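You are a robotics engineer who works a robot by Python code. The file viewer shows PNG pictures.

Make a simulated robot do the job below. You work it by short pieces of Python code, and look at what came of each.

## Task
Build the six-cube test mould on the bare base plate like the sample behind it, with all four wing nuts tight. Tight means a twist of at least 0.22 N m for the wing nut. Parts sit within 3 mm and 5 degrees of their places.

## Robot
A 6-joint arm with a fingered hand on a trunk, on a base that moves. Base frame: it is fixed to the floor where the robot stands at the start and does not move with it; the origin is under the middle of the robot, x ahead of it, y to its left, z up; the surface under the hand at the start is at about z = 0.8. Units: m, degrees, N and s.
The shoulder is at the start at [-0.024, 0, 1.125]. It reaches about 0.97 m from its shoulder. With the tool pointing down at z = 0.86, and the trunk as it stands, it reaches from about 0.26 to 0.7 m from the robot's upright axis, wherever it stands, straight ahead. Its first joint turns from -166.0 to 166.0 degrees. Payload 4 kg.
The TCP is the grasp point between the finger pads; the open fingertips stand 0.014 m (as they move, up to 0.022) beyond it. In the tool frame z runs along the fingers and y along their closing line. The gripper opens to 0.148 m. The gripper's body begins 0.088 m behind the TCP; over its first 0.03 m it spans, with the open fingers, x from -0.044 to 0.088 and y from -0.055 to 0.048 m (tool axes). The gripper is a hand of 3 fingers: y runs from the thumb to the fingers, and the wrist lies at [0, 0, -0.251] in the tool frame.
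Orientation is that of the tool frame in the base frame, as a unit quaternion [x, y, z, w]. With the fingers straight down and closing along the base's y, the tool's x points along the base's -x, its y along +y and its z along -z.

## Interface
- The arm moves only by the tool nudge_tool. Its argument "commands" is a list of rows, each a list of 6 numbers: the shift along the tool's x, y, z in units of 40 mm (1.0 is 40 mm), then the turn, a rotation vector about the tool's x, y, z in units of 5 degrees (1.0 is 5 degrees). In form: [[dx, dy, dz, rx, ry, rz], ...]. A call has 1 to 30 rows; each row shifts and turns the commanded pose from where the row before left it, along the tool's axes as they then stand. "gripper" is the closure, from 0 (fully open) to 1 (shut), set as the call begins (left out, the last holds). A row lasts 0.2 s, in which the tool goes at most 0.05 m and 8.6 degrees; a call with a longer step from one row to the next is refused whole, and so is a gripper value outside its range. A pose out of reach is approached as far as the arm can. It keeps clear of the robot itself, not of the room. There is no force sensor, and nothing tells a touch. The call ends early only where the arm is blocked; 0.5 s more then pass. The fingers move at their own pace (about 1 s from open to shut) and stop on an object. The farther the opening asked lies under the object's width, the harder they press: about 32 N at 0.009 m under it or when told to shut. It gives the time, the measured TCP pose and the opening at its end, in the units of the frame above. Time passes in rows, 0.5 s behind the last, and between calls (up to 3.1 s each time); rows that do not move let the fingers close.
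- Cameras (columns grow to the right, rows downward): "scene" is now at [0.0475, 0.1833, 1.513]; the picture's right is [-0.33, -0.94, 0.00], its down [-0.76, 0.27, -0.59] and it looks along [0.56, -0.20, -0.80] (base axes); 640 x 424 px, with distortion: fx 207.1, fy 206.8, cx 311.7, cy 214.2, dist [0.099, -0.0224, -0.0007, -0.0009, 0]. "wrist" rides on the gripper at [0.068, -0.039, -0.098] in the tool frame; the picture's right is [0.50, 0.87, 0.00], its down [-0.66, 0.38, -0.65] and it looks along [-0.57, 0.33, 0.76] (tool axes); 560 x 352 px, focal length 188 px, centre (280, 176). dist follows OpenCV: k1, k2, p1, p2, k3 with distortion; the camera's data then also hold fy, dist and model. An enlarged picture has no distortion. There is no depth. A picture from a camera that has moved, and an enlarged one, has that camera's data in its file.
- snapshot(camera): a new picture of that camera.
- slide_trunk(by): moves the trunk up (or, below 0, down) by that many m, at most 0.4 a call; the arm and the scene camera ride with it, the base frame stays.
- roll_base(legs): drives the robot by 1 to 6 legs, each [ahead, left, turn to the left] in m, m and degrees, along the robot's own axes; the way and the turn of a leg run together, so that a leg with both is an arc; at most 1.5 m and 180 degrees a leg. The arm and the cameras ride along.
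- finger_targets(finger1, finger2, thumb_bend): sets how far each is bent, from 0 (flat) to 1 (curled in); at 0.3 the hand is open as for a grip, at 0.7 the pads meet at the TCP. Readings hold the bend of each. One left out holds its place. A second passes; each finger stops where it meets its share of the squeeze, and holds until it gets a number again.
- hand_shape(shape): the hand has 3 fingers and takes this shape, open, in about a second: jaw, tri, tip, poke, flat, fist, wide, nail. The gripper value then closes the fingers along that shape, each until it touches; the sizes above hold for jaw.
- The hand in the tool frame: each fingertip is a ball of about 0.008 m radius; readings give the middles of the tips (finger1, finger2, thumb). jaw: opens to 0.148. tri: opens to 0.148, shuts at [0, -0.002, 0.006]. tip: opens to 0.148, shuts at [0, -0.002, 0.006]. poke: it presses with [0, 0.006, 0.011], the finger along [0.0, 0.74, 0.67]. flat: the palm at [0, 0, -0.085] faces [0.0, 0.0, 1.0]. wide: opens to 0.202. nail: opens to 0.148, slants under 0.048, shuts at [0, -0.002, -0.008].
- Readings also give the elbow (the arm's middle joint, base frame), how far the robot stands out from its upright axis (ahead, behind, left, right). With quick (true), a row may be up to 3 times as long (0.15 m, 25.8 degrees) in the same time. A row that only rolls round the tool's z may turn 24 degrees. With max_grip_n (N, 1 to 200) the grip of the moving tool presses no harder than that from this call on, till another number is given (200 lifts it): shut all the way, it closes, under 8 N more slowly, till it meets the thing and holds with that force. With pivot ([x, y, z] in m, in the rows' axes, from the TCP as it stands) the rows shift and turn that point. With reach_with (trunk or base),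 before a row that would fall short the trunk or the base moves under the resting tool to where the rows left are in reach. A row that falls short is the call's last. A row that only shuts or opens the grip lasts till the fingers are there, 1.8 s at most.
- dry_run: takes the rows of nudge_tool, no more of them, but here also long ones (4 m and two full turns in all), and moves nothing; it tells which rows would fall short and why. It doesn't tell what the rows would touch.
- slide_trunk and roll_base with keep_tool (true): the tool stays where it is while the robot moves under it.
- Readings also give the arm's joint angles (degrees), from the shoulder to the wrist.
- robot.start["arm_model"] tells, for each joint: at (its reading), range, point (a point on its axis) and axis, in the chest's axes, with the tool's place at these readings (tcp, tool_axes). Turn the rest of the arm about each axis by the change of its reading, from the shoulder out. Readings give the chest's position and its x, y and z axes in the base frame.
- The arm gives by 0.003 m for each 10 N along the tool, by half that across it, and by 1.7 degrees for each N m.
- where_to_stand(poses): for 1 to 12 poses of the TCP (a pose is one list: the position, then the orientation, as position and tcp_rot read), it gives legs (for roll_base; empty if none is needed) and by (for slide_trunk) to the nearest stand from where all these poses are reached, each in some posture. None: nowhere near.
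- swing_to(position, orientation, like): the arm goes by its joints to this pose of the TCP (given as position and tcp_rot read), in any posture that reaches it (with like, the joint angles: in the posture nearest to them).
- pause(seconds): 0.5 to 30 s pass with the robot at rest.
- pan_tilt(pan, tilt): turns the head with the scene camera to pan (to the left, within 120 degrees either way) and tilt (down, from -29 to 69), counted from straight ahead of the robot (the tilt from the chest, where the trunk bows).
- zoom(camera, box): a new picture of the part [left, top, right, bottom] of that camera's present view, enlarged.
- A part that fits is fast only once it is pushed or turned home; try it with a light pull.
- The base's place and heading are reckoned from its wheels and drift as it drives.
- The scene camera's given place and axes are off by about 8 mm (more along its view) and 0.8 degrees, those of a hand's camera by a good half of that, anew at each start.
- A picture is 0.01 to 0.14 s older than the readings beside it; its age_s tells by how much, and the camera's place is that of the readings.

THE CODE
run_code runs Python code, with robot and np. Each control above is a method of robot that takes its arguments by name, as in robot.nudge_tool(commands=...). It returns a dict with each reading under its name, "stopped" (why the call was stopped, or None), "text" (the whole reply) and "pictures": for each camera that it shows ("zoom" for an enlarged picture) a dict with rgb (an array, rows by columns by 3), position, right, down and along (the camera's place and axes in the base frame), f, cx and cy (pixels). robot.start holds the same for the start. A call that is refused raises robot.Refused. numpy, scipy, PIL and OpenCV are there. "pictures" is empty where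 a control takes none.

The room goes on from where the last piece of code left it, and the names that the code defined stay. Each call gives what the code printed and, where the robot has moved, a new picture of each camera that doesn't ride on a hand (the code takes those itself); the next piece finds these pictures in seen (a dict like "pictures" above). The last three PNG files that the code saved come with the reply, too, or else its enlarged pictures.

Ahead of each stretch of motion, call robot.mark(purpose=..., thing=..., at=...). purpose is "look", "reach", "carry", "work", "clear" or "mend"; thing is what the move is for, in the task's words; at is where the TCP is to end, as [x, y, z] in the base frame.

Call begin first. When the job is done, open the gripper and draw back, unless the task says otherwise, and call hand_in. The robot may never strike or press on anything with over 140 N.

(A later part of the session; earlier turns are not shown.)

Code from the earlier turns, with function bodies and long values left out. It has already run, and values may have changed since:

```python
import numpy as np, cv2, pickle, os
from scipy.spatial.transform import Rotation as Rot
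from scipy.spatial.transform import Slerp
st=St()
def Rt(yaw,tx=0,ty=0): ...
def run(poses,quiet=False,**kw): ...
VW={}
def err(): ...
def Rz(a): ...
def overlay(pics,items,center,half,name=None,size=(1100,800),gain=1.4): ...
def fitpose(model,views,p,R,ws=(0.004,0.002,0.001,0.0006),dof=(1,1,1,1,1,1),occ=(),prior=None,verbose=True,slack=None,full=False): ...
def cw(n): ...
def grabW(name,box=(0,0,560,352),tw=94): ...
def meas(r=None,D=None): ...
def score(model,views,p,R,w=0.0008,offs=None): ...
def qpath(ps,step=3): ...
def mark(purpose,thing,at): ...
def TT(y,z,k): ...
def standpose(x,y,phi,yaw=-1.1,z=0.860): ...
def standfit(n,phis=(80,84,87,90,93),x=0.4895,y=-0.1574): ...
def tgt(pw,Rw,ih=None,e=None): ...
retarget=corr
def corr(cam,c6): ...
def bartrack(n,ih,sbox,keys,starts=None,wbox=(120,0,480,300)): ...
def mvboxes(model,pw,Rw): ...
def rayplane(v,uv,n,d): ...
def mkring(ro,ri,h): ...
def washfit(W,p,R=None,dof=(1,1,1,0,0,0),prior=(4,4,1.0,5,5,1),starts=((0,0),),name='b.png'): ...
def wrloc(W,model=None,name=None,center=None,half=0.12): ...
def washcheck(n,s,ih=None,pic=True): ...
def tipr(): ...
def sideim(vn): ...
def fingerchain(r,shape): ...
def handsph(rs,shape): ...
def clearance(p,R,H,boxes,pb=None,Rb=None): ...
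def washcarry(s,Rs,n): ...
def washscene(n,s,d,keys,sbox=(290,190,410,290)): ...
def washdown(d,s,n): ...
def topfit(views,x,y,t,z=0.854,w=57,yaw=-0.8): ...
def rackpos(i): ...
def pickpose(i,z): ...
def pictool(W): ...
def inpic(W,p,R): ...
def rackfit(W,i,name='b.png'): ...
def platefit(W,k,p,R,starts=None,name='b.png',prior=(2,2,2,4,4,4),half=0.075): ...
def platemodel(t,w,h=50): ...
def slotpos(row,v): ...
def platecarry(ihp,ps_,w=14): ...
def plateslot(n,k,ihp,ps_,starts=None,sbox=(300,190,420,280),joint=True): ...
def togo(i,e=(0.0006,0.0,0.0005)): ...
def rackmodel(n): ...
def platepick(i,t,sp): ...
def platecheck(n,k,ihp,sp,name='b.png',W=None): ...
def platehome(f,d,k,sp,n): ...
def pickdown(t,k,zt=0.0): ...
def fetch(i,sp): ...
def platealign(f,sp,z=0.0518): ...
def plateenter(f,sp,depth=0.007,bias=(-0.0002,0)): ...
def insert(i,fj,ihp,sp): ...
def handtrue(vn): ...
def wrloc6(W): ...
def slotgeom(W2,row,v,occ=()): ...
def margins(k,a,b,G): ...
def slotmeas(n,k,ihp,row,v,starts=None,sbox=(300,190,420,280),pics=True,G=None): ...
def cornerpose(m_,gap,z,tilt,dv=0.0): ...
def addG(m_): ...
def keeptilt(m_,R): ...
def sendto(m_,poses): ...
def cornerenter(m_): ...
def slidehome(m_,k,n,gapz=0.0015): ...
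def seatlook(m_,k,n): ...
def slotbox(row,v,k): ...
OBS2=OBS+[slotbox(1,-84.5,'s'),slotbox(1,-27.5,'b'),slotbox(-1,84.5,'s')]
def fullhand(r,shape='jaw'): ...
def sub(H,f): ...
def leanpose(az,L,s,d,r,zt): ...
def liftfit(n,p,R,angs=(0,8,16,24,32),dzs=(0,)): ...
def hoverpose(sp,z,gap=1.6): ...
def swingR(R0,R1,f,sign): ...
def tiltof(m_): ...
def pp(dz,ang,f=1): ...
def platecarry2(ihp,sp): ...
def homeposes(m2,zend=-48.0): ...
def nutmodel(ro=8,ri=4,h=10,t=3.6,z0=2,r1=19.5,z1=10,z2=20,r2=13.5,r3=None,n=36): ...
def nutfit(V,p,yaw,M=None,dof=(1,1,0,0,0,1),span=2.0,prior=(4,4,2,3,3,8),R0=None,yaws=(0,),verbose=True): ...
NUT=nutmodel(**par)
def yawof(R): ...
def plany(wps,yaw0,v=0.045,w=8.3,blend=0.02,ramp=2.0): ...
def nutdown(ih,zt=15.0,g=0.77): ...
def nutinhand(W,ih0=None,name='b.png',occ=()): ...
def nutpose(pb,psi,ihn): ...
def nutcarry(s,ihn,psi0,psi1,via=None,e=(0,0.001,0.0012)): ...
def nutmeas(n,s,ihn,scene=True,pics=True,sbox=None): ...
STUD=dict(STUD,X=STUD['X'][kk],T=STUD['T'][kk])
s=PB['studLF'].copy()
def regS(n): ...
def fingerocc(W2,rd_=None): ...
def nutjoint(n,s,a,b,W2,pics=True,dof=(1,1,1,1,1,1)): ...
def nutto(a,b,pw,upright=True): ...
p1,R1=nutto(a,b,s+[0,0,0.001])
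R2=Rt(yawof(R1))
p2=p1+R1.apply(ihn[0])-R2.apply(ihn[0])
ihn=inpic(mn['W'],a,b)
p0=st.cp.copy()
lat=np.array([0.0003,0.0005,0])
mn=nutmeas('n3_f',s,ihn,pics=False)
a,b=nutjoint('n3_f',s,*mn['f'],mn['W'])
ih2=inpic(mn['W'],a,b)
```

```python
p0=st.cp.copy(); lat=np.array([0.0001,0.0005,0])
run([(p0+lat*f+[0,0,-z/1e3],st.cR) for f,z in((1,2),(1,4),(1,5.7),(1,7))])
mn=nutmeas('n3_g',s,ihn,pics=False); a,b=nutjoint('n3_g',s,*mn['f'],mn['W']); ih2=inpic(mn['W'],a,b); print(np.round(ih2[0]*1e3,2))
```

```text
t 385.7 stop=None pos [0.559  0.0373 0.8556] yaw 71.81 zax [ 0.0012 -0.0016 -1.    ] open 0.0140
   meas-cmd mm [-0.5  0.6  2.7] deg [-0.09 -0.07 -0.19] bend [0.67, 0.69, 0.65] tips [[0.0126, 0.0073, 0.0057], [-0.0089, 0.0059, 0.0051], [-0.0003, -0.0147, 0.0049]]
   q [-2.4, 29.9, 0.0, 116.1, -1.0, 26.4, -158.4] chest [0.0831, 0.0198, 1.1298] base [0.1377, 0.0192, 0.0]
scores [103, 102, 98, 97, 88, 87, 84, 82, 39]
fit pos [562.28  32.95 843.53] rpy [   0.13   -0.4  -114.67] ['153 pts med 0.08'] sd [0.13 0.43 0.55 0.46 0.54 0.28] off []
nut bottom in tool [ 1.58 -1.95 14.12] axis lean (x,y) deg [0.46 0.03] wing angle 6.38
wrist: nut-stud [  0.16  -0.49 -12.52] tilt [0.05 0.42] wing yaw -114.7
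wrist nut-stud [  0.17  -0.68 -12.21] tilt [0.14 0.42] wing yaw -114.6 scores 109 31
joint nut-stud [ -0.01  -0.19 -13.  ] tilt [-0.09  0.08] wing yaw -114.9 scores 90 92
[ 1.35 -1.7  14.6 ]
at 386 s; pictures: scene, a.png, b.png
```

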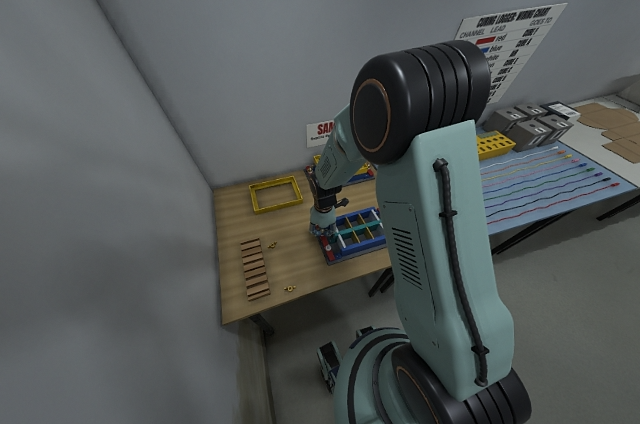

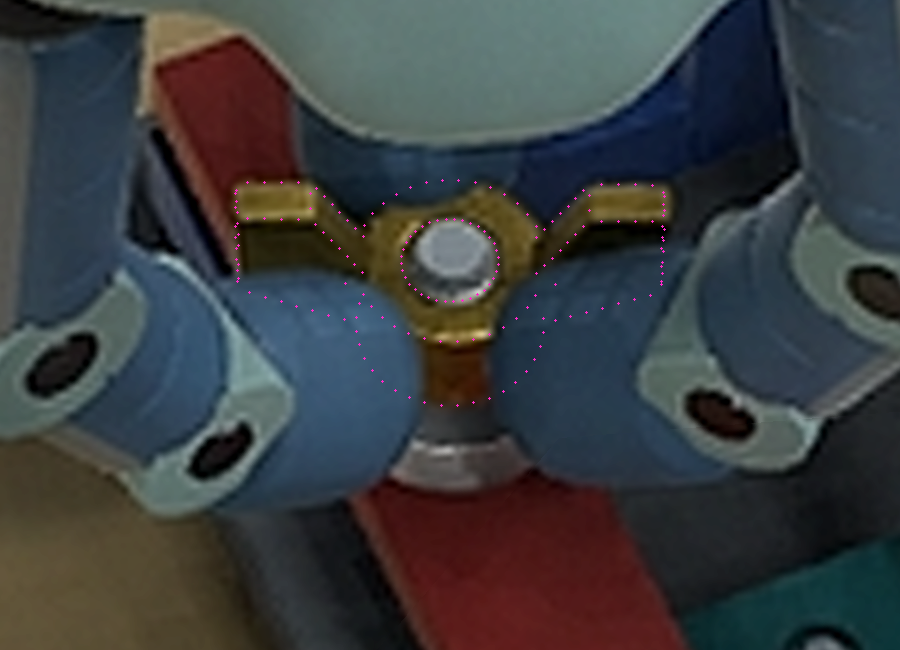

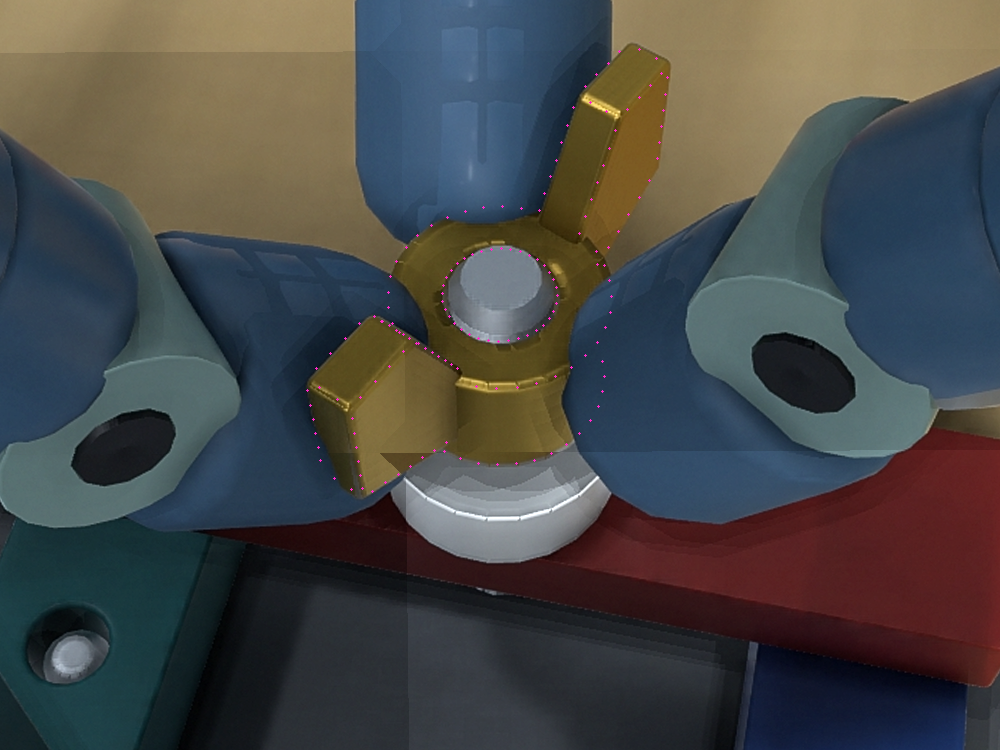

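```python
def turnposes(ang,piv,dz=0.0,step=22,start=None):
    p0,R0=start or (st.cp.copy(),st.cR); c=p0+R0.apply(piv); n=1
    while True:
        i=np.arange(n)+0.5; sp_=np.minimum(1,np.minimum(i,n-i)/1.3)
        if abs(ang)/sp_.sum()*sp_.max()<=step: break
        n+=1
    f=np.cumsum(sp_)/sp_.sum(); out=[]
    for x in f:
        R=Rz(-ang*x)*R0; out.append((c-R.apply(piv)+[0,0,dz*x],R))
    return out
def studgap(W2,a,b,s):
    """how far the stud's top stands over the nut's bottom, from the stud's end face and the nut in the same picture"""
    M=dict(STUD,X=STUD['X'][STUD['X'][:,2]>-0.001],T=STUD['T'][STUD['X'][:,2]>-0.001],boxes=[]); res=[]
    for d in(-0.7,0,0.7):
        p_,_=fitpose(M,[W2],np.array(s)+[0,0,d/1e3],Rz(0),ws=(0.0008,0.0005,0.0004),dof=(1,1,1,0,0,0),prior=(1,1,1,1,1,1),verbose=False); res.append((score(M,[W2],p_,Rz(0)),p_))
    p_=max(res,key=lambda x:x[0])[1]; C=W2[0]['position']; d=p_-C; ax=b.apply([0,0,1])
    t=np.linalg.lstsq(np.c_[ax,-d],C-a,rcond=None)[0]; return t[0]
print('before',round(studgap(mn['W'],*mn['f'],s)*1e3,2))
piv=np.array([0.0014,-0.0017,0]); H14=fullhand(14)
ps=turnposes(325,piv); print([clearance(p+[0.001,0.002,-0.002],R,H14,OBS2[:32]+OBS2[36:])[0] for p,R in ps])
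mark('work','wing nut',st.cp)
run(turnposes(165,piv),quick=True)
mn=nutmeas('n3_h',s,ih2,pics=False); a,b=nutjoint('n3_h',s,*mn['f'],mn['W']); ih2=inpic(mn['W'],a,b); print(np.round(ih2[0]*1e3,2),'stud over nut bottom',round(studgap(mn['W'],*mn['f'],s)*1e3,2))
```

```text
before 12.96
[np.float64(7.9), np.float64(7.9), np.float64(7.9), np.float64(7.9), np.float64(7.9), np.float64(7.9), np.float64(7.9), np.float64(7.9), np.float64(7.9), np.float64(7.9), np.float64(7.9), np.float64(7.9), np.float64(7.9), np.float64(7.9), np.float64(7.9), np.float64(7.9), np.float64(7.9)]
t 388.0 stop=None pos [0.5623 0.0345 0.8564] yaw -93.20 zax [-0.0042  0.0015 -1.    ] open 0.0152
   meas-cmd mm [-0.   1.1  3.5] deg [ 0.09  0.24 -0.2 ] bend [0.68, 0.68, 0.65] tips [[0.0106, 0.0071, 0.0051], [-0.011, 0.0061, 0.0053], [-0.0003, -0.0147, 0.0049]]
   q [-1.9, 30.3, 0.0, 115.4, -0.6, 26.9, 5.6] chest [0.0833, 0.0198, 1.1297] base [0.1377, 0.0192, 0.0]
scores [95, 93, 93, 92, 89, 62, 49, 45, 44]
fit pos [561.62  34.43 843.84] rpy [-0.03 -0.9  83.88] ['149 pts med 0.08'] sd [0.17 0.35 0.48 0.43 0.58 0.27] off []
nut bottom in tool [ 0.74 -1.71 13.12] axis lean (x,y) deg [0.73 0.15] wing angle 3.03
wrist: nut-stud [ -0.5    0.99 -12.21] tilt [-0.12 -0.89] wing yaw 83.9
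wrist nut-stud [ -0.52   1.   -12.2 ] tilt [ 0.01 -0.95] wing yaw 83.8 scores 94 44
joint nut-stud [ -0.27  -0.13 -13.38] tilt [ 0.49 -0.2 ] wing yaw 83.5 scores 90 81
[-0.37 -1.41 14.29] stud over nut bottom 13.52
at 388 s; pictures: scene, a.png, b.png
```

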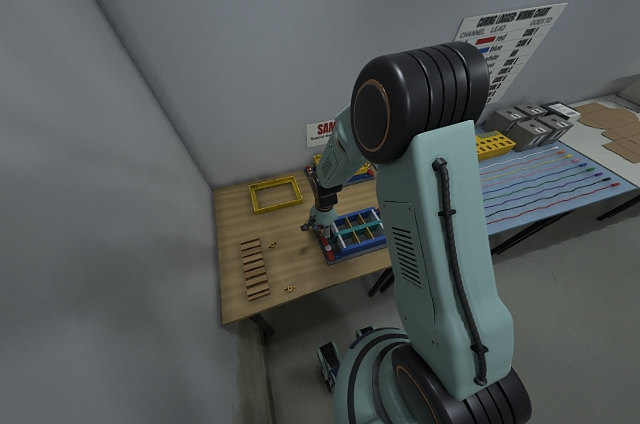

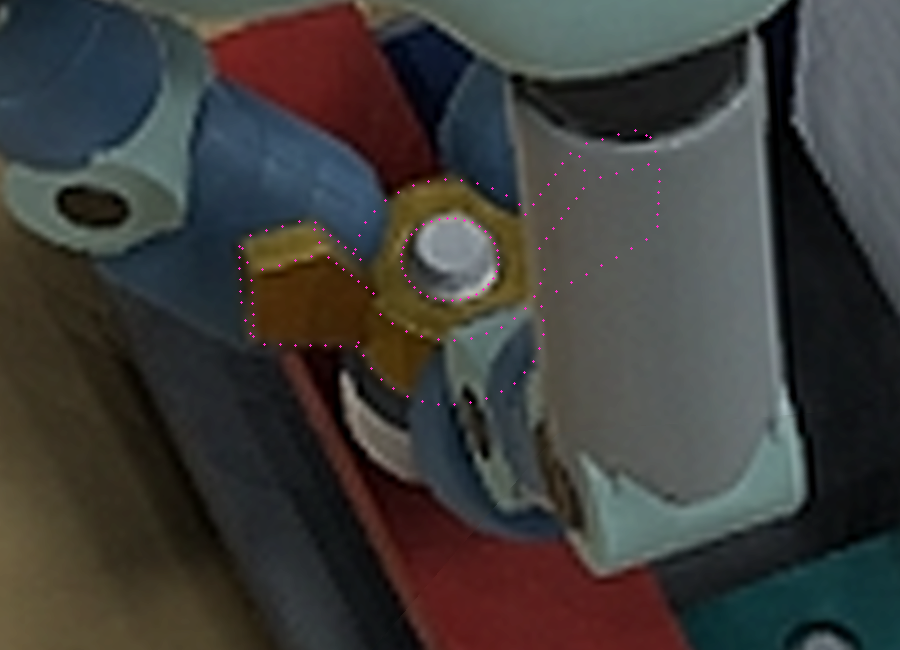

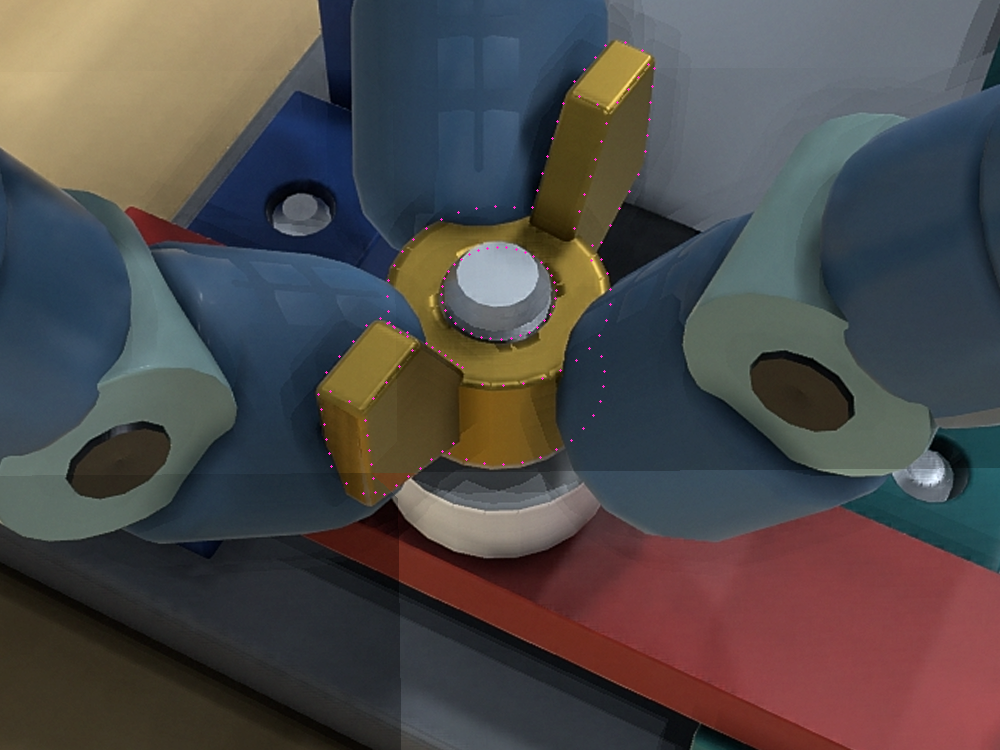

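```python
OB3=OBS2[:32]+[slotbox(r_,v_,k_) for r_ in(1,-1) for v_,k_ in((-84.5,'s'),(-27.5,'b'),(27.5,'b'),(84.5,'s'))]
for r_ in(24,27,29,31):
    H=fullhand(r_); print(r_,[(z,min(clearance(np.r_[s[:2],z],Rt(y),H,OB3)[0] for y in range(0,120,5))) for z in(0.853,0.856,0.859,0.862,0.866)])
run(turnposes(160,np.array([0.0006,-0.0016,0])),quick=True)
mn=nutmeas('n3_i',s,ih2,scene=False); a,b=mn['f']; print('stud over nut bottom',round(studgap(mn['W'],a,b,s)*1e3,2))
pt_,Rt_=pictool(mn['W']); print('tool(pic)-cmd',np.round((pt_-st.cp)*1e3,2))
for n in('n3_e','n3_g','n3_h'): print(n,np.round((pictool(wrloc6(cw('w'+n)))[0]-VW['w'+n]['cmd'][0])*1e3,2))
```

```text
24 [(0.853, np.float64(2.2)), (0.856, np.float64(3.5)), (0.859, np.float64(4.9)), (0.862, np.float64(6.2)), (0.866, np.float64(8.0))]
27 [(0.853, np.float64(-0.0)), (0.856, np.float64(1.2)), (0.859, np.float64(2.5)), (0.862, np.float64(3.8)), (0.866, np.float64(5.5))]
29 [(0.853, np.float64(-1.5)), (0.856, np.float64(-0.3)), (0.859, np.float64(1.0)), (0.862, np.float64(2.2)), (0.866, np.float64(4.0))]
31 [(0.853, np.float64(-3.1)), (0.856, np.float64(-1.9)), (0.859, np.float64(-0.7)), (0.862, np.float64(0.5)), (0.866, np.float64(2.5))]
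t 390.3 stop=None pos [0.559  0.0352 0.8551] yaw 106.87 zax [-0.0012 -0.0016 -1.    ] open 0.0142
   meas-cmd mm [-0.   1.1  2.2] deg [-0.09  0.07 -0.13] bend [0.67, 0.68, 0.65] tips [[0.0118, 0.0067, 0.0058], [-0.0102, 0.0065, 0.0053], [-0.0003, -0.0147, 0.0049]]
   q [-2.1, 29.9, 0.0, 116.2, -0.6, 26.3, 165.7] chest [0.0834, 0.0203, 1.1297] base [0.1378, 0.0192, 0.0]
scores [82, 81, 79, 79, 79, 78, 77, 77, 74]
fit pos [562.33  33.36 842.22] rpy [  1.04   0.18 -76.27] ['147 pts med 0.14'] sd [0.32 0.36 0.59 0.6  0.55 0.3 ] off []
nut bottom in tool [ 0.77 -1.77 13.74] axis lean (x,y) deg [-0.41 -1.1 ] wing angle 3.35
wrist: nut-stud [  0.21  -0.08 -13.82] tilt [-0.97 -0.43] wing yaw -76.3
stud over nut bottom 13.8
tool(pic)-cmd [ 1.35 -0.52  3.09]
n3_e [ 1.1  -1.53  2.58]
n3_g [ 1.37 -1.66  4.77]
n3_h [0.97 0.18 4.09]
at 390 s; pictures: scene, b.png
```

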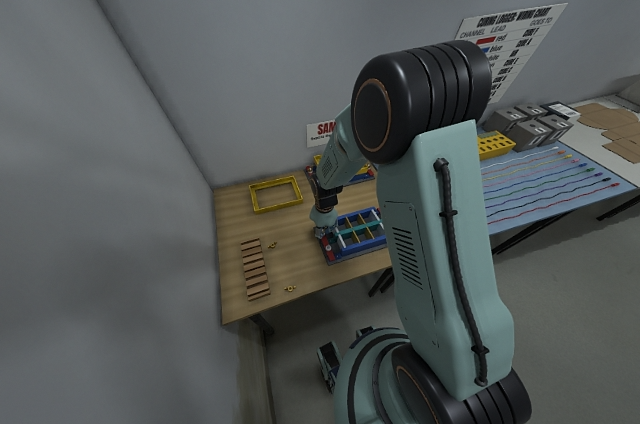

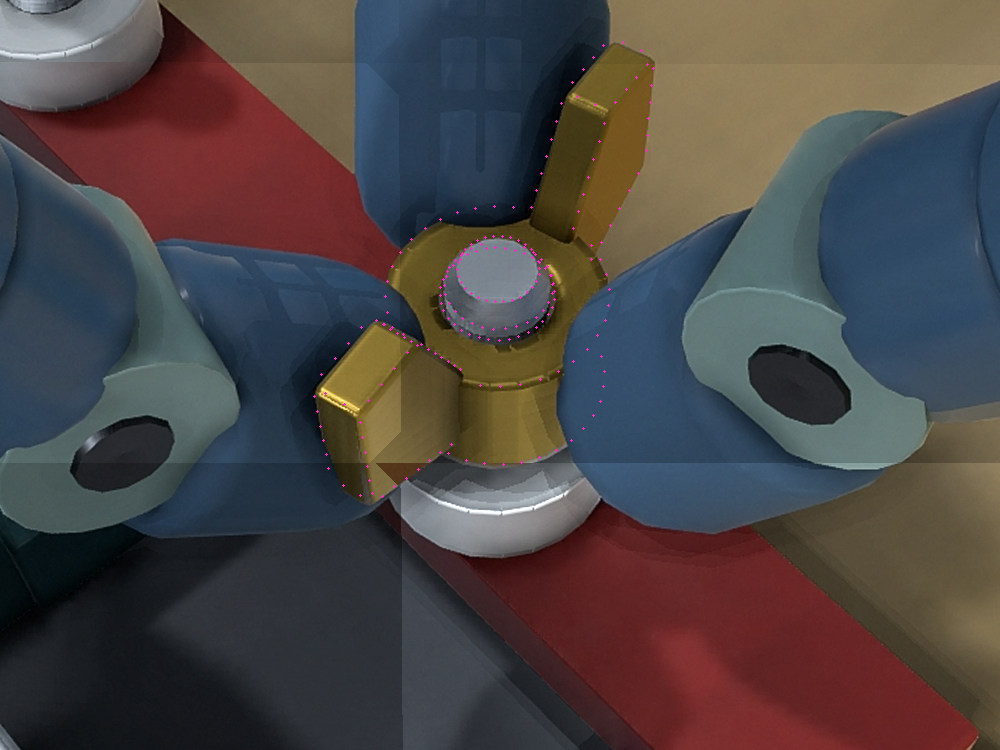

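```python
def rewindposes(c,zt,ang,ztop,step=23):
    p0,R0=st.cp.copy(),st.cR; n=int(np.ceil((ang-44)/step)); mid=(ang-44)/n
    A=np.cumsum([0,0,6,16]+[mid]*n+[16,6,0,0]); A=np.minimum(A,ang)
    z0=p0[2]; Z=[z0+0.003,z0+0.013,ztop-0.002,ztop]+[ztop]*n+[ztop,ztop-0.005,zt+0.005,zt]
    return [(np.r_[p0[:2]+(c-p0[:2])*min(1,(j+1)/3),z],Rz(a_)*R0) for j,(a_,z) in enumerate(zip(A,Z))]
def nutlook(n,s,delta,pic=True,z=None):
    """nut and stud in one hand-camera picture; delta is the wings' expected angle in the tool"""
    W2=wrloc6(grabW('w'+n,(60,0,520,330))); pt_,Rt_=pictool(W2); occ=fingerocc(W2); res=[]
    y0=yawof(Rt_)-delta
    for dz in((-0.001,0.001) if z is not None else (-0.002,0,0.002)):
        for dy in(-8,0,8):
            a,b=fitpose(NUT,[W2],np.r_[s[:2],(z if z is not None else pt_[2]-0.0145)+dz],Rz(y0+dy),ws=(0.0015,0.001,0.0006,0.0004),dof=(1,1,1,0,0,1),prior=(0.7,0.7,2,1,1,8),occ=occ,verbose=False); res.append((score(NUT,[W2],a,b),a,b))
    sc,a,b=max(res,key=lambda x:x[0]); g=studgap(W2,a,b,s); ih=inpic(W2,a,b); wy=np.degrees(np.arctan2(*b.apply([1,0,0])[1::-1])); d=(yawof(Rt_)-wy-delta+90)%180-90+delta
    print('nut: score',sc,'stud over nut bottom %.2f'%(g*1e3),'nut-stud',np.round((a-s)*1e3,2),'in tool',np.round(ih[0]*1e3,2),'wing angle in tool %.1f'%d,'wing yaw %.1f'%(wy%180),'pic-cmd',np.round((pt_-st.cp)*1e3,2),'yaw lag pic %.2f'%((yawof(Rt_)-yawof(st.cR)+180)%360-180))
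    if pic: overlay(W2,[(NUT,a,b)],a,0.045,'b.png',size=(900,680))
    return dict(gap=g,a=a,b=b,ih=ih,delta=d,wy=wy%180,W=W2,e=pt_-st.cp)
cc=s[:2]-[0.0012,-0.0007]; print(cc,(st.cp+st.cR.apply([0.0006,-0.0016,0]))[:2])
zt=0.8419+0.0153-0.0026
ps=rewindposes(cc,zt,300,0.8765); mark('reach','wing nut',ps[-1][0])
run(ps,gripper=0.77,quick=True)
nl=nutlook('n3_j',s,123)
```

```text
[0.56091784 0.03414164] [0.56075967 0.03406149]
t 394.8 stop=None pos [0.5597 0.0346 0.8551] yaw 46.87 zax [-0.0045  0.0002 -1.    ] open 0.0362
   meas-cmd mm [-1.2  0.5  0.5] deg [ 0.01  0.26 -0.13] bend [0.61, 0.61, 0.6] tips [[0.022, 0.0131, 0.0046], [-0.0226, 0.0136, 0.0061], [-0.0002, -0.0251, 0.0063]]
   q [-2.0, 30.1, 0.0, 115.7, -0.4, 26.9, -134.5] chest [0.0835, 0.0202, 1.1297] base [0.1378, 0.0192, 0.0]
nut: score 101 stud over nut bottom 14.02 nut-stud [ -0.05  -0.08 -13.75] in tool [-0.41 -0.45 14.47] wing angle in tool 123.1 wing yaw 103.8 pic-cmd [ 0.62 -0.81  2.17] yaw lag pic -0.11
at 395 s; pictures: scene, b.png
```

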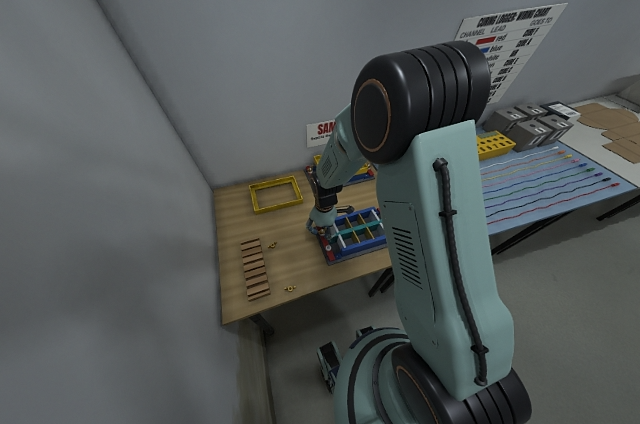

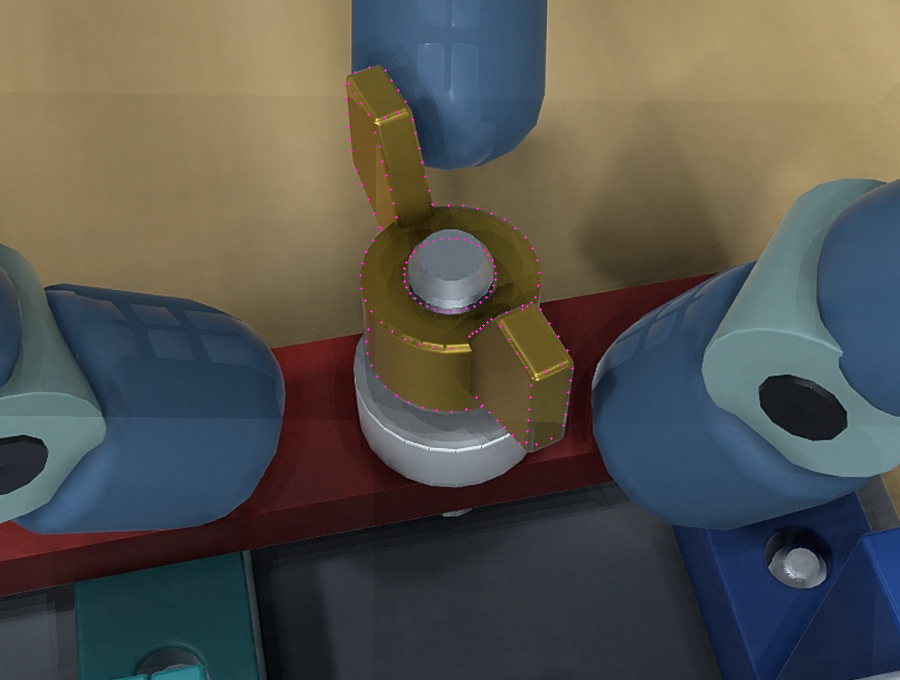

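```python
def stroke(ang,dz=None,grip=10,close=True,step=22):
    mark('work','wing nut',st.cp)
    ps=([(st.cp.copy(),st.cR)] if close else [])+turnposes(ang,np.zeros(3),-0.00125*ang/360 if dz is None else dz,step=step)
    return run(ps,quick=True,**(dict(gripper=1,max_grip_n=grip) if close else {}))
def rewind(cc,gap,ang=300):
    ps=rewindposes(cc,0.856-gap+0.0153-0.0022,ang,0.856-gap+0.0345); mark('reach','wing nut',ps[-1][0]); return run(ps,gripper=0.77,quick=True,quiet=True)
stroke(300); nl=nutlook('n3_k',s,nl['delta'],pic=False)
if abs(nl['gap']-0.015)<0.0006:
    rewind(cc,nl['gap']); nl=nutlook('n3_l',s,nl['delta']-60,pic=False)
    if abs((nl['delta']+30)%60-30)<12:
        stroke(300); nl=nutlook('n3_m',s,nl['delta'])
```

```text
t 399.1 stop=None pos [0.5601 0.0362 0.8544] yaw 106.87 zax [-0.004 -0.002 -1.   ] open 0.0164
   meas-cmd mm [-0.8  2.1  0.8] deg [-0.12  0.23 -0.13] bend [0.66, 0.68, 0.66] tips [[0.013, 0.0068, 0.0058], [-0.0112, 0.0071, 0.0047], [0.0007, -0.014, 0.0049]]
   q [-2.2, 30.3, 0.0, 115.7, -0.7, 26.7, 166.0] chest [0.0837, 0.0202, 1.1297] base [0.1378, 0.0192, 0.0]
nut: score 75 stud over nut bottom 14.85 nut-stud [ -0.12  -0.11 -15.01] in tool [ 0.66  0.35 14.15] wing angle in tool 116.5 wing yaw 170.3 pic-cmd [ 1.28 -0.06  1.63] yaw lag pic -0.17
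nut: score 101 stud over nut bottom 15.08 nut-stud [ -0.1   -0.58 -14.15] in tool [ 0.42 -0.61 14.39] wing angle in tool 58.0 wing yaw 168.8 pic-cmd [ 1.01 -0.49  2.04] yaw lag pic -0.20
t 407.7 stop=None pos [0.5622 0.0361 0.8535] yaw 106.46 zax [ 0.  0. -1.] open 0.0175
   meas-cmd mm [1.3 1.9 0.3] deg [ 0.    0.   -0.54] bend [0.67, 0.68, 0.66] tips [[0.0144, 0.0057, 0.0042], [-0.0119, 0.0048, 0.005], [-0.0001, -0.0137, 0.0041]]
   q [-2.1, 30.3, 0.0, 115.8, -0.6, 26.3, 166.1] chest [0.0839, 0.0203, 1.1297] base [0.1378, 0.0192, 0.0]
nut: score 72 stud over nut bottom 16.18 nut-stud [  0.28   0.03 -15.76] in tool [ 0.41  0.97 14.35] wing angle in tool 53.6 wing yaw 52.8 pic-cmd [ 2.28 -0.02  1.43] yaw lag pic -0.61
at 408 s; pictures: scene, b.png
```

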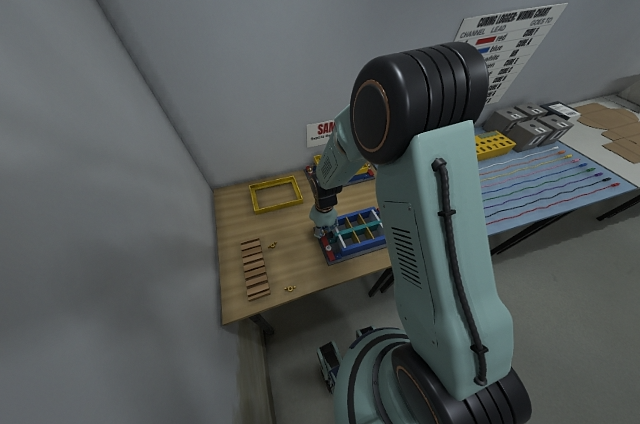

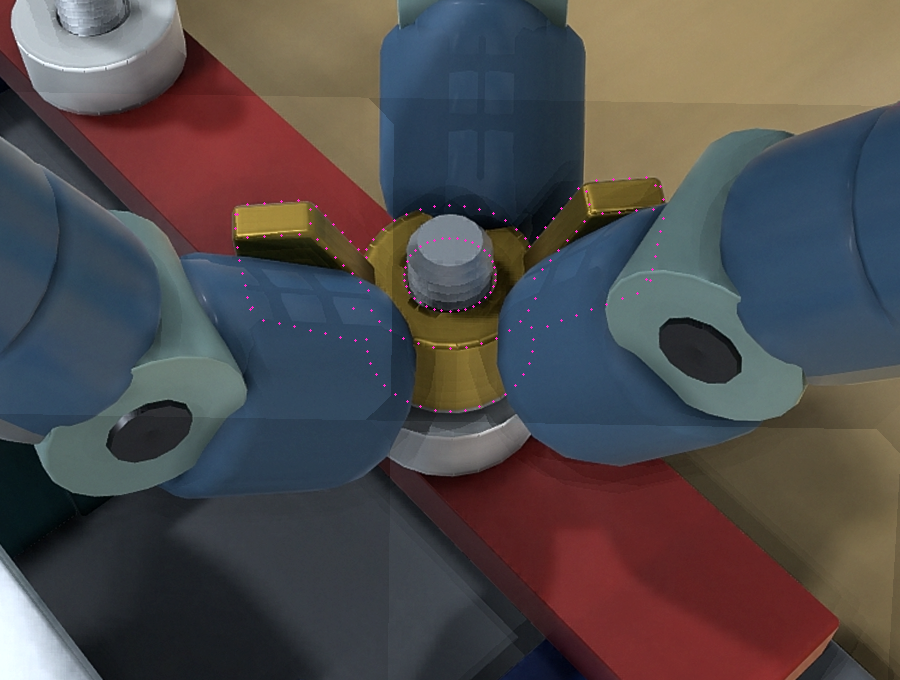

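```python
def wnext(nl): return 300+float(np.clip(-((nl['delta']+30)%60-30),-8,12))
ang=wnext(nl); print('rewind',ang)
rewind(cc,nl['gap'],ang); nl=nutlook('n3_n',s,nl['delta']+ang-360,pic=False)
if abs((nl['delta']+30)%60-30)<12:
    stroke(ang); nl=nutlook('n3_o',s,nl['delta'])
```

```text
rewind 306.37148979101147
nut: score 103 stud over nut bottom 16.03 nut-stud [  0.13  -0.16 -15.87] in tool [-0.69 -0.09 14.64] wing angle in tool 0.4 wing yaw 52.8 pic-cmd [ 0.92 -1.32  1.91] yaw lag pic -0.22
t 416.6 stop=None pos [0.5602 0.0329 0.8523] yaw 106.21 zax [-0.0028 -0.0004 -1.    ] open 0.0109
   meas-cmd mm [-0.7 -1.2  0.4] deg [-0.02  0.16 -0.79] bend [0.68, 0.67, 0.67] tips [[0.0099, 0.0064, 0.0058], [-0.012, 0.0076, 0.0055], [-0.0004, -0.0135, 0.0056]]
   q [-1.9, 30.5, 0.0, 115.7, -0.8, 26.4, 166.3] chest [0.0828, 0.0196, 1.1297] base [0.1377, 0.0192, 0.0]
nut: score 97 stud over nut bottom 17.14 nut-stud [  0.08  -0.43 -16.79] in tool [-2.   -0.51 14.11] wing angle in tool -5.7 wing yaw 112.2 pic-cmd [ 1.39 -3.17  1.51] yaw lag pic -0.48
at 417 s; pictures: scene, b.png
```

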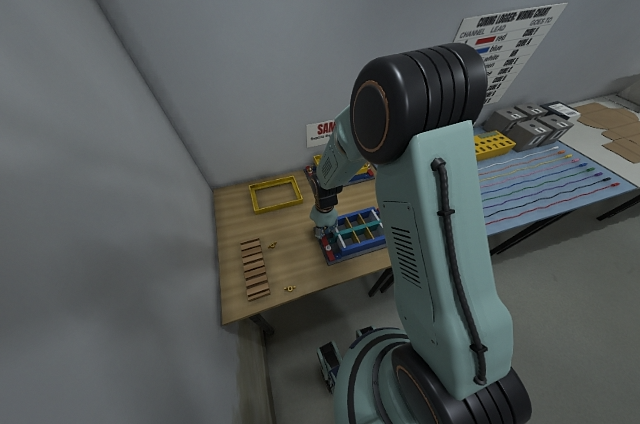

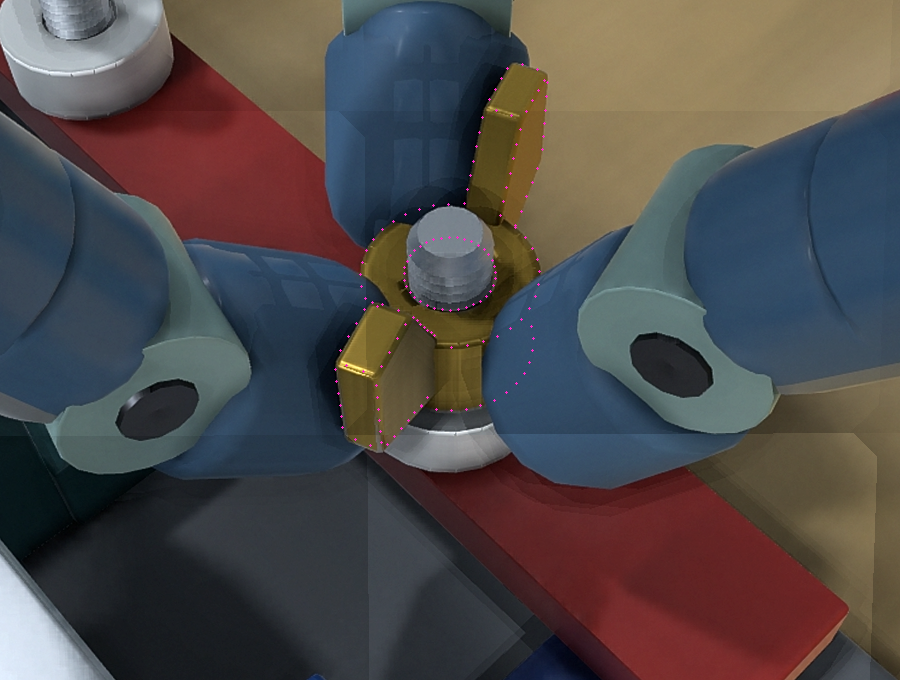

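```python
def lag():
    q=qpath([(st.cp,st.cR)],1)[-1]; j=np.array(st.r['joint angles']); return np.round(q[:7]-j,2)
def tstep(ang,n,delta,step=6,pic=False):
    run(turnposes(ang,np.zeros(3),-0.00125*ang/360,step=step),quiet=True,quick=step>8.5); nl=nutlook(n,s,delta,pic=pic); e,eR=err()
    print('   cmd yaw %.1f'%yawof(st.cR),'j7',st.r['joint angles'][6],'joint lag',lag()[[0,4,6]],'yaw lag read %.2f'%((yawof(meas()[1])-yawof(st.cR)+180)%360-180),'e',np.round(e*1e3,1),'tips',np.round(np.array(st.r['fingertips'])[:,:2]*1e3,1).tolist())
    return nl
ang=wnext(nl); rewind(cc,nl['gap'],ang); nl=nutlook('n3_p',s,nl['delta']+ang-180,pic=False); print(lag())
stroke(175,grip=25); nl=nutlook('n3_q',s,nl['delta'],pic=False); print(lag())
nl=tstep(20,'n3_r',nl['delta'],step=8,pic=True)
```

```text
nut: score 108 stud over nut bottom 17.13 nut-stud [ -0.08  -0.18 -16.78] in tool [-0.2  -1.15 14.4 ] wing angle in tool 120.1 wing yaw 112.4 pic-cmd [ 0.17 -0.34  1.71] yaw lag pic -0.23
[ 0.37 -0.16  0.    0.12  0.09 -0.25 -0.76]
t 423.9 stop=None pos [0.5602 0.0347 0.8515] yaw -122.42 zax [-0.0062 -0.0011 -1.    ] open 0.0112
   meas-cmd mm [-0.7  0.6  0.2] deg [-0.07  0.36 -0.14] bend [0.68, 0.68, 0.67] tips [[0.0096, 0.0085, 0.0058], [-0.0102, 0.0056, 0.0045], [-0.0003, -0.0124, 0.0061]]
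   q [-2.0, 30.6, 0.0, 115.7, -1.1, 26.4, 35.4] chest [0.0831, 0.0192, 1.1285] base [0.1377, 0.0192, 0.0]
nut: score 86 stud over nut bottom 18.09 nut-stud [  0.19  -0.28 -18.13] in tool [ 0.18  0.54 14.36] wing angle in tool 118.5 wing yaw 119.3 pic-cmd [ 0.92 -0.83  0.94] yaw lag pic -0.03
[-0.03 -0.16  0.    0.23  0.41 -0.38 -0.5 ]
nut: score 78 stud over nut bottom 17.78 nut-stud [  0.24   0.47 -16.94] in tool [ 0.94  0.08 13.45] wing angle in tool 115.5 wing yaw 102.1 pic-cmd [ 0.75 -0.71  1.28] yaw lag pic -0.18
   cmd yaw -142.3 j7 55.6 joint lag [ 0.04  0.48 -0.65] yaw lag read -0.08 e [-1.2  0.5  0.2] tips [[11.0, 8.3], [-10.2, 5.6], [-0.3, -12.4]]
at 425 s; pictures: scene, b.png
```

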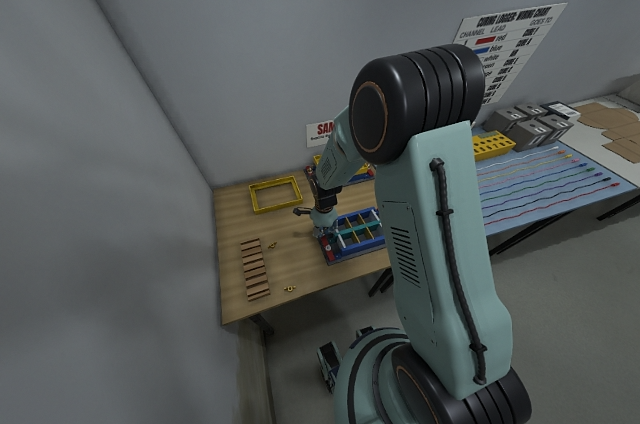

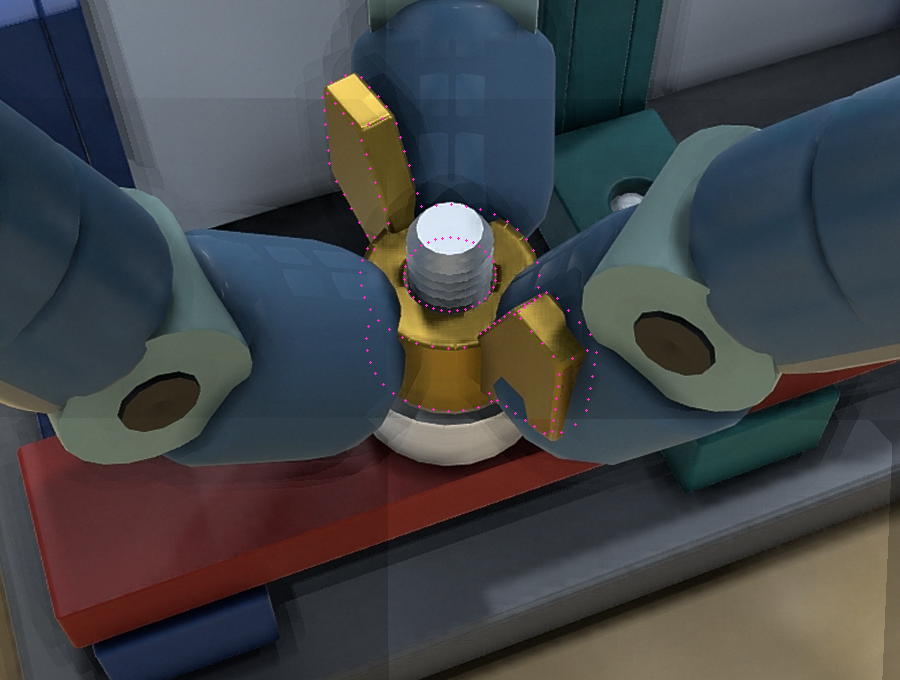

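```python
def ylag(): return (yawof(meas()[1])-yawof(st.cR)+180)%360-180
for j in range(3):
    d0=nl['delta']; nl=tstep(15,'n3_s%d'%j,nl['delta'],step=8,pic=True)
    if ylag()>0.2 or nl['delta']<d0-4: break
```

```text
nut: score 69 stud over nut bottom 17.93 nut-stud [  0.11   0.39 -17.26] in tool [ 1.6  -0.17 13.22] wing angle in tool 112.3 wing yaw 90.2 pic-cmd [-0.05 -1.11  0.78] yaw lag pic -0.23
   cmd yaw -157.3 j7 69.8 joint lag [-0.11 -0.28  0.08] yaw lag read -0.16 e [-1.7 -1.3 -0.1] tips [[12.0, 7.7], [-9.9, 7.6], [-0.3, -12.4]]
nut: score 62 stud over nut bottom 17.94 nut-stud [  0.26  -0.3  -17.78] in tool [ 2.22  0.26 13.81] wing angle in tool 108.7 wing yaw 78.9 pic-cmd [-0.7  -1.09  0.92] yaw lag pic -0.13
   cmd yaw -172.3 j7 84.6 joint lag [-0.1  -0.26  0.25] yaw lag read -0.19 e [-2.  -0.4 -0.3] tips [[12.2, 5.6], [-8.2, 6.9], [-0.2, -11.5]]
nut: score 79 stud over nut bottom 18.06 nut-stud [  0.41   1.03 -17.61] in tool [ 2.41 -0.37 13.62] wing angle in tool 107.8 wing yaw 64.9 pic-cmd [-0.73  0.23  0.95] yaw lag pic -0.08
   cmd yaw 172.7 j7 99.6 joint lag [ 0.05 -0.19  0.04] yaw lag read -0.10 e [-2.2  0.1 -0.1] tips [[12.2, 5.6], [-8.2, 6.9], [0.2, -13.2]]
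at 427 s; pictures: scene, b.png
```

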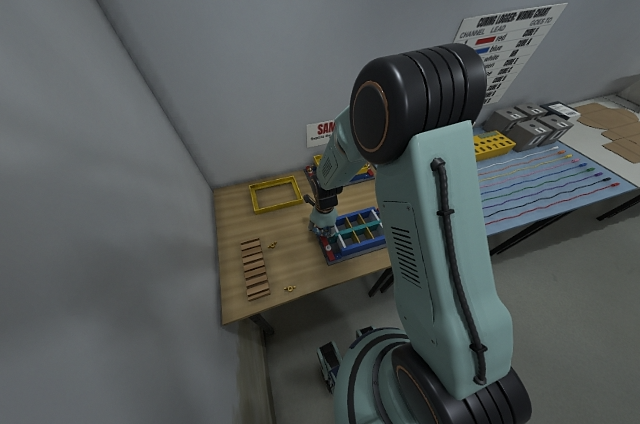

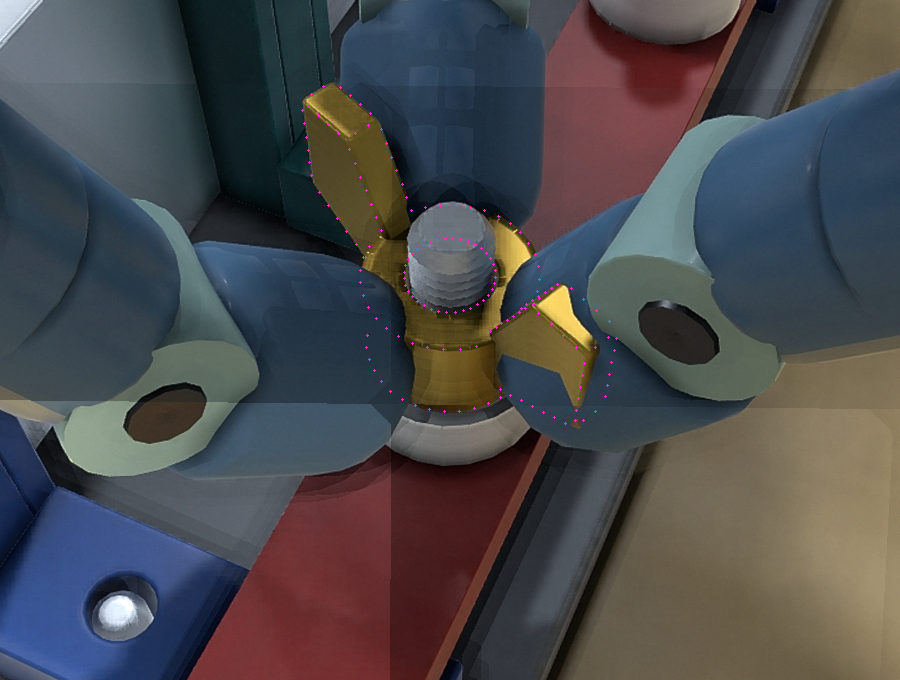

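```python
for j in range(2):
    d0=nl['delta']; nl=tstep(12,'n3_t%d'%j,nl['delta'],step=8,pic=True)
    if ylag()>0.25 or nl['delta']<d0-5: break
print(st.r['text'])
```

```text
nut: score 76 stud over nut bottom 18.32 nut-stud [  0.15  -0.27 -18.13] in tool [ 2.08 -0.44 14.25] wing angle in tool 108.3 wing yaw 52.2 pic-cmd [-0.64 -0.69  1.11] yaw lag pic -0.15
   cmd yaw 160.7 j7 112.1 joint lag [ 0.25  0.2  -0.46] yaw lag read 0.02 e [-1.5  0.8  0.2] tips [[12.2, 5.6], [-8.2, 6.3], [0.2, -13.2]]
nut: score 75 stud over nut bottom 18.36 nut-stud [ -0.01   0.1  -18.19] in tool [ 1.74 -0.63 14.44] wing angle in tool 108.9 wing yaw 39.6 pic-cmd [-0.57 -0.16  1.27] yaw lag pic -0.20
   cmd yaw 148.7 j7 125.1 joint lag [ 0.49  0.96 -1.54] yaw lag read -0.22 e [-1.4  1.2  0.2] tips [[12.2, 5.6], [-9.1, 5.9], [0.2, -13.2]]
time_s: 429.2
position: [0.5577, 0.0345, 0.8512]
tcp_rot: [0.962, -0.273, -0.002, 0.005]
opening: 0.0115
shape: jaw
bend: [0.67, 0.69, 0.67]
fingertips: [[0.0122, 0.0056, 0.0062], [-0.0091, 0.0059, 0.004], [0.0002, -0.0132, 0.0067]]
joint angles: [-2.3, 30.6, 0.0, 116.0, -1.5, 26.2, 125.1]
elbow: [0.3732, 0.0258, 1.3964]
joints allow a turn about the tool's z of: [50.0, -290.0]
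trunk travel left (down, up): [-0.275, 0.042]
robot x, y, heading: [0.1377, 0.0192, 0.0]
stands out: [0.529, 0.278, 0.353, 0.26]
chest position: [0.0831, 0.0209, 1.1299]
chest axes: [[0.9913, -0.0035, -0.1319], [0.0035, 1.0, 0.0], [0.1319, -0.0005, 0.9913]]
head pan, tilt: [-19.5, 53.5]
at 429 s; pictures: scene, b.png
```

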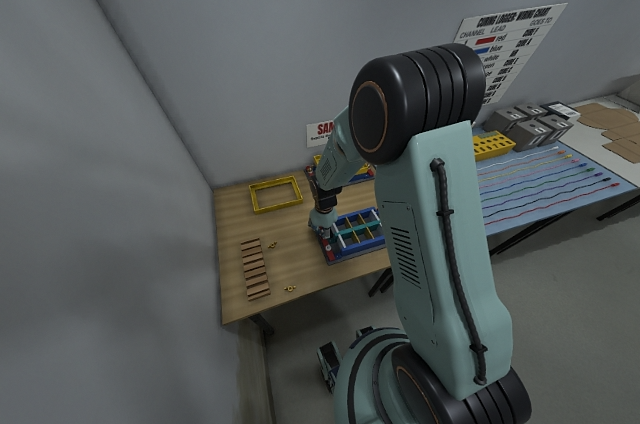

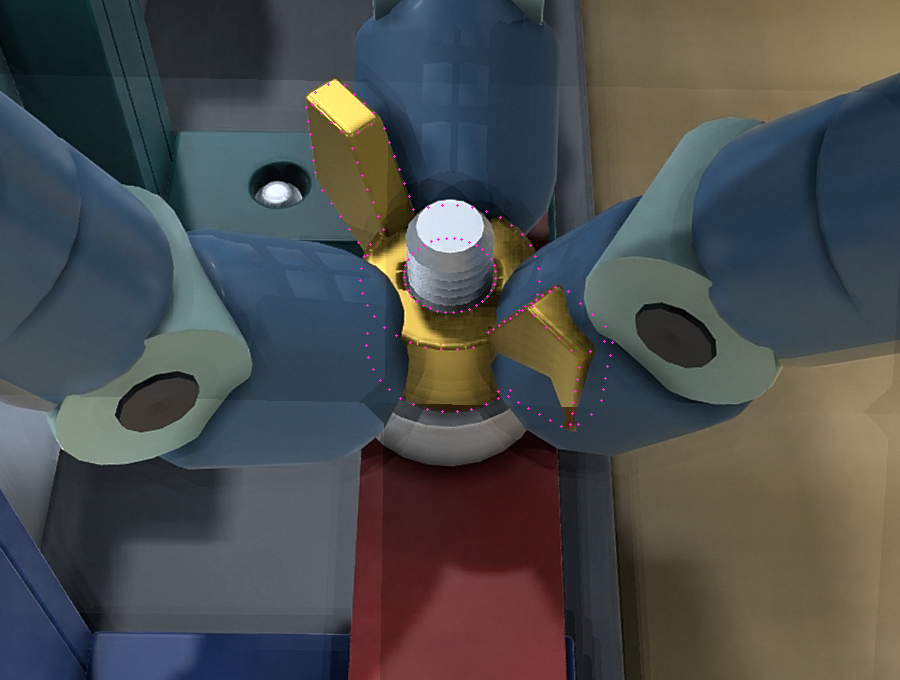

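```python
for j in range(3):
    d0=nl['delta']; nl=tstep(14,'n3_u%d'%j,nl['delta'],step=8,pic=True)
    if ylag()>0.25 or nl['delta']<d0-5: break
```

```text
nut: score 68 stud over nut bottom 18.22 nut-stud [  0.11  -0.   -17.92] in tool [ 1.98 -0.04 14.25] wing angle in tool 106.4 wing yaw 28.3 pic-cmd [-0.02  0.66  1.39] yaw lag pic -0.06
   cmd yaw 134.7 j7 138.1 joint lag [ 0.43  0.21 -0.62] yaw lag read 0.04 e [-2.2  1.3  0.2] tips [[12.5, 7.4], [-9.7, -2.2], [0.1, -12.2]]
nut: score 74 stud over nut bottom 18.20 nut-stud [  0.34  -0.28 -17.67] in tool [ 3.71 -0.3  13.8 ] wing angle in tool 97.4 wing yaw 23.5 pic-cmd [-0.51  2.08  1.24] yaw lag pic 0.13
   cmd yaw 120.7 j7 152.6 joint lag [ 0.68  0.68 -1.24] yaw lag read 0.24 e [-1.7  5.1 -0. ] tips [[16.1, 4.9], [-8.7, 0.8], [0.3, -12.4]]
at 431 s; pictures: scene, b.png
```

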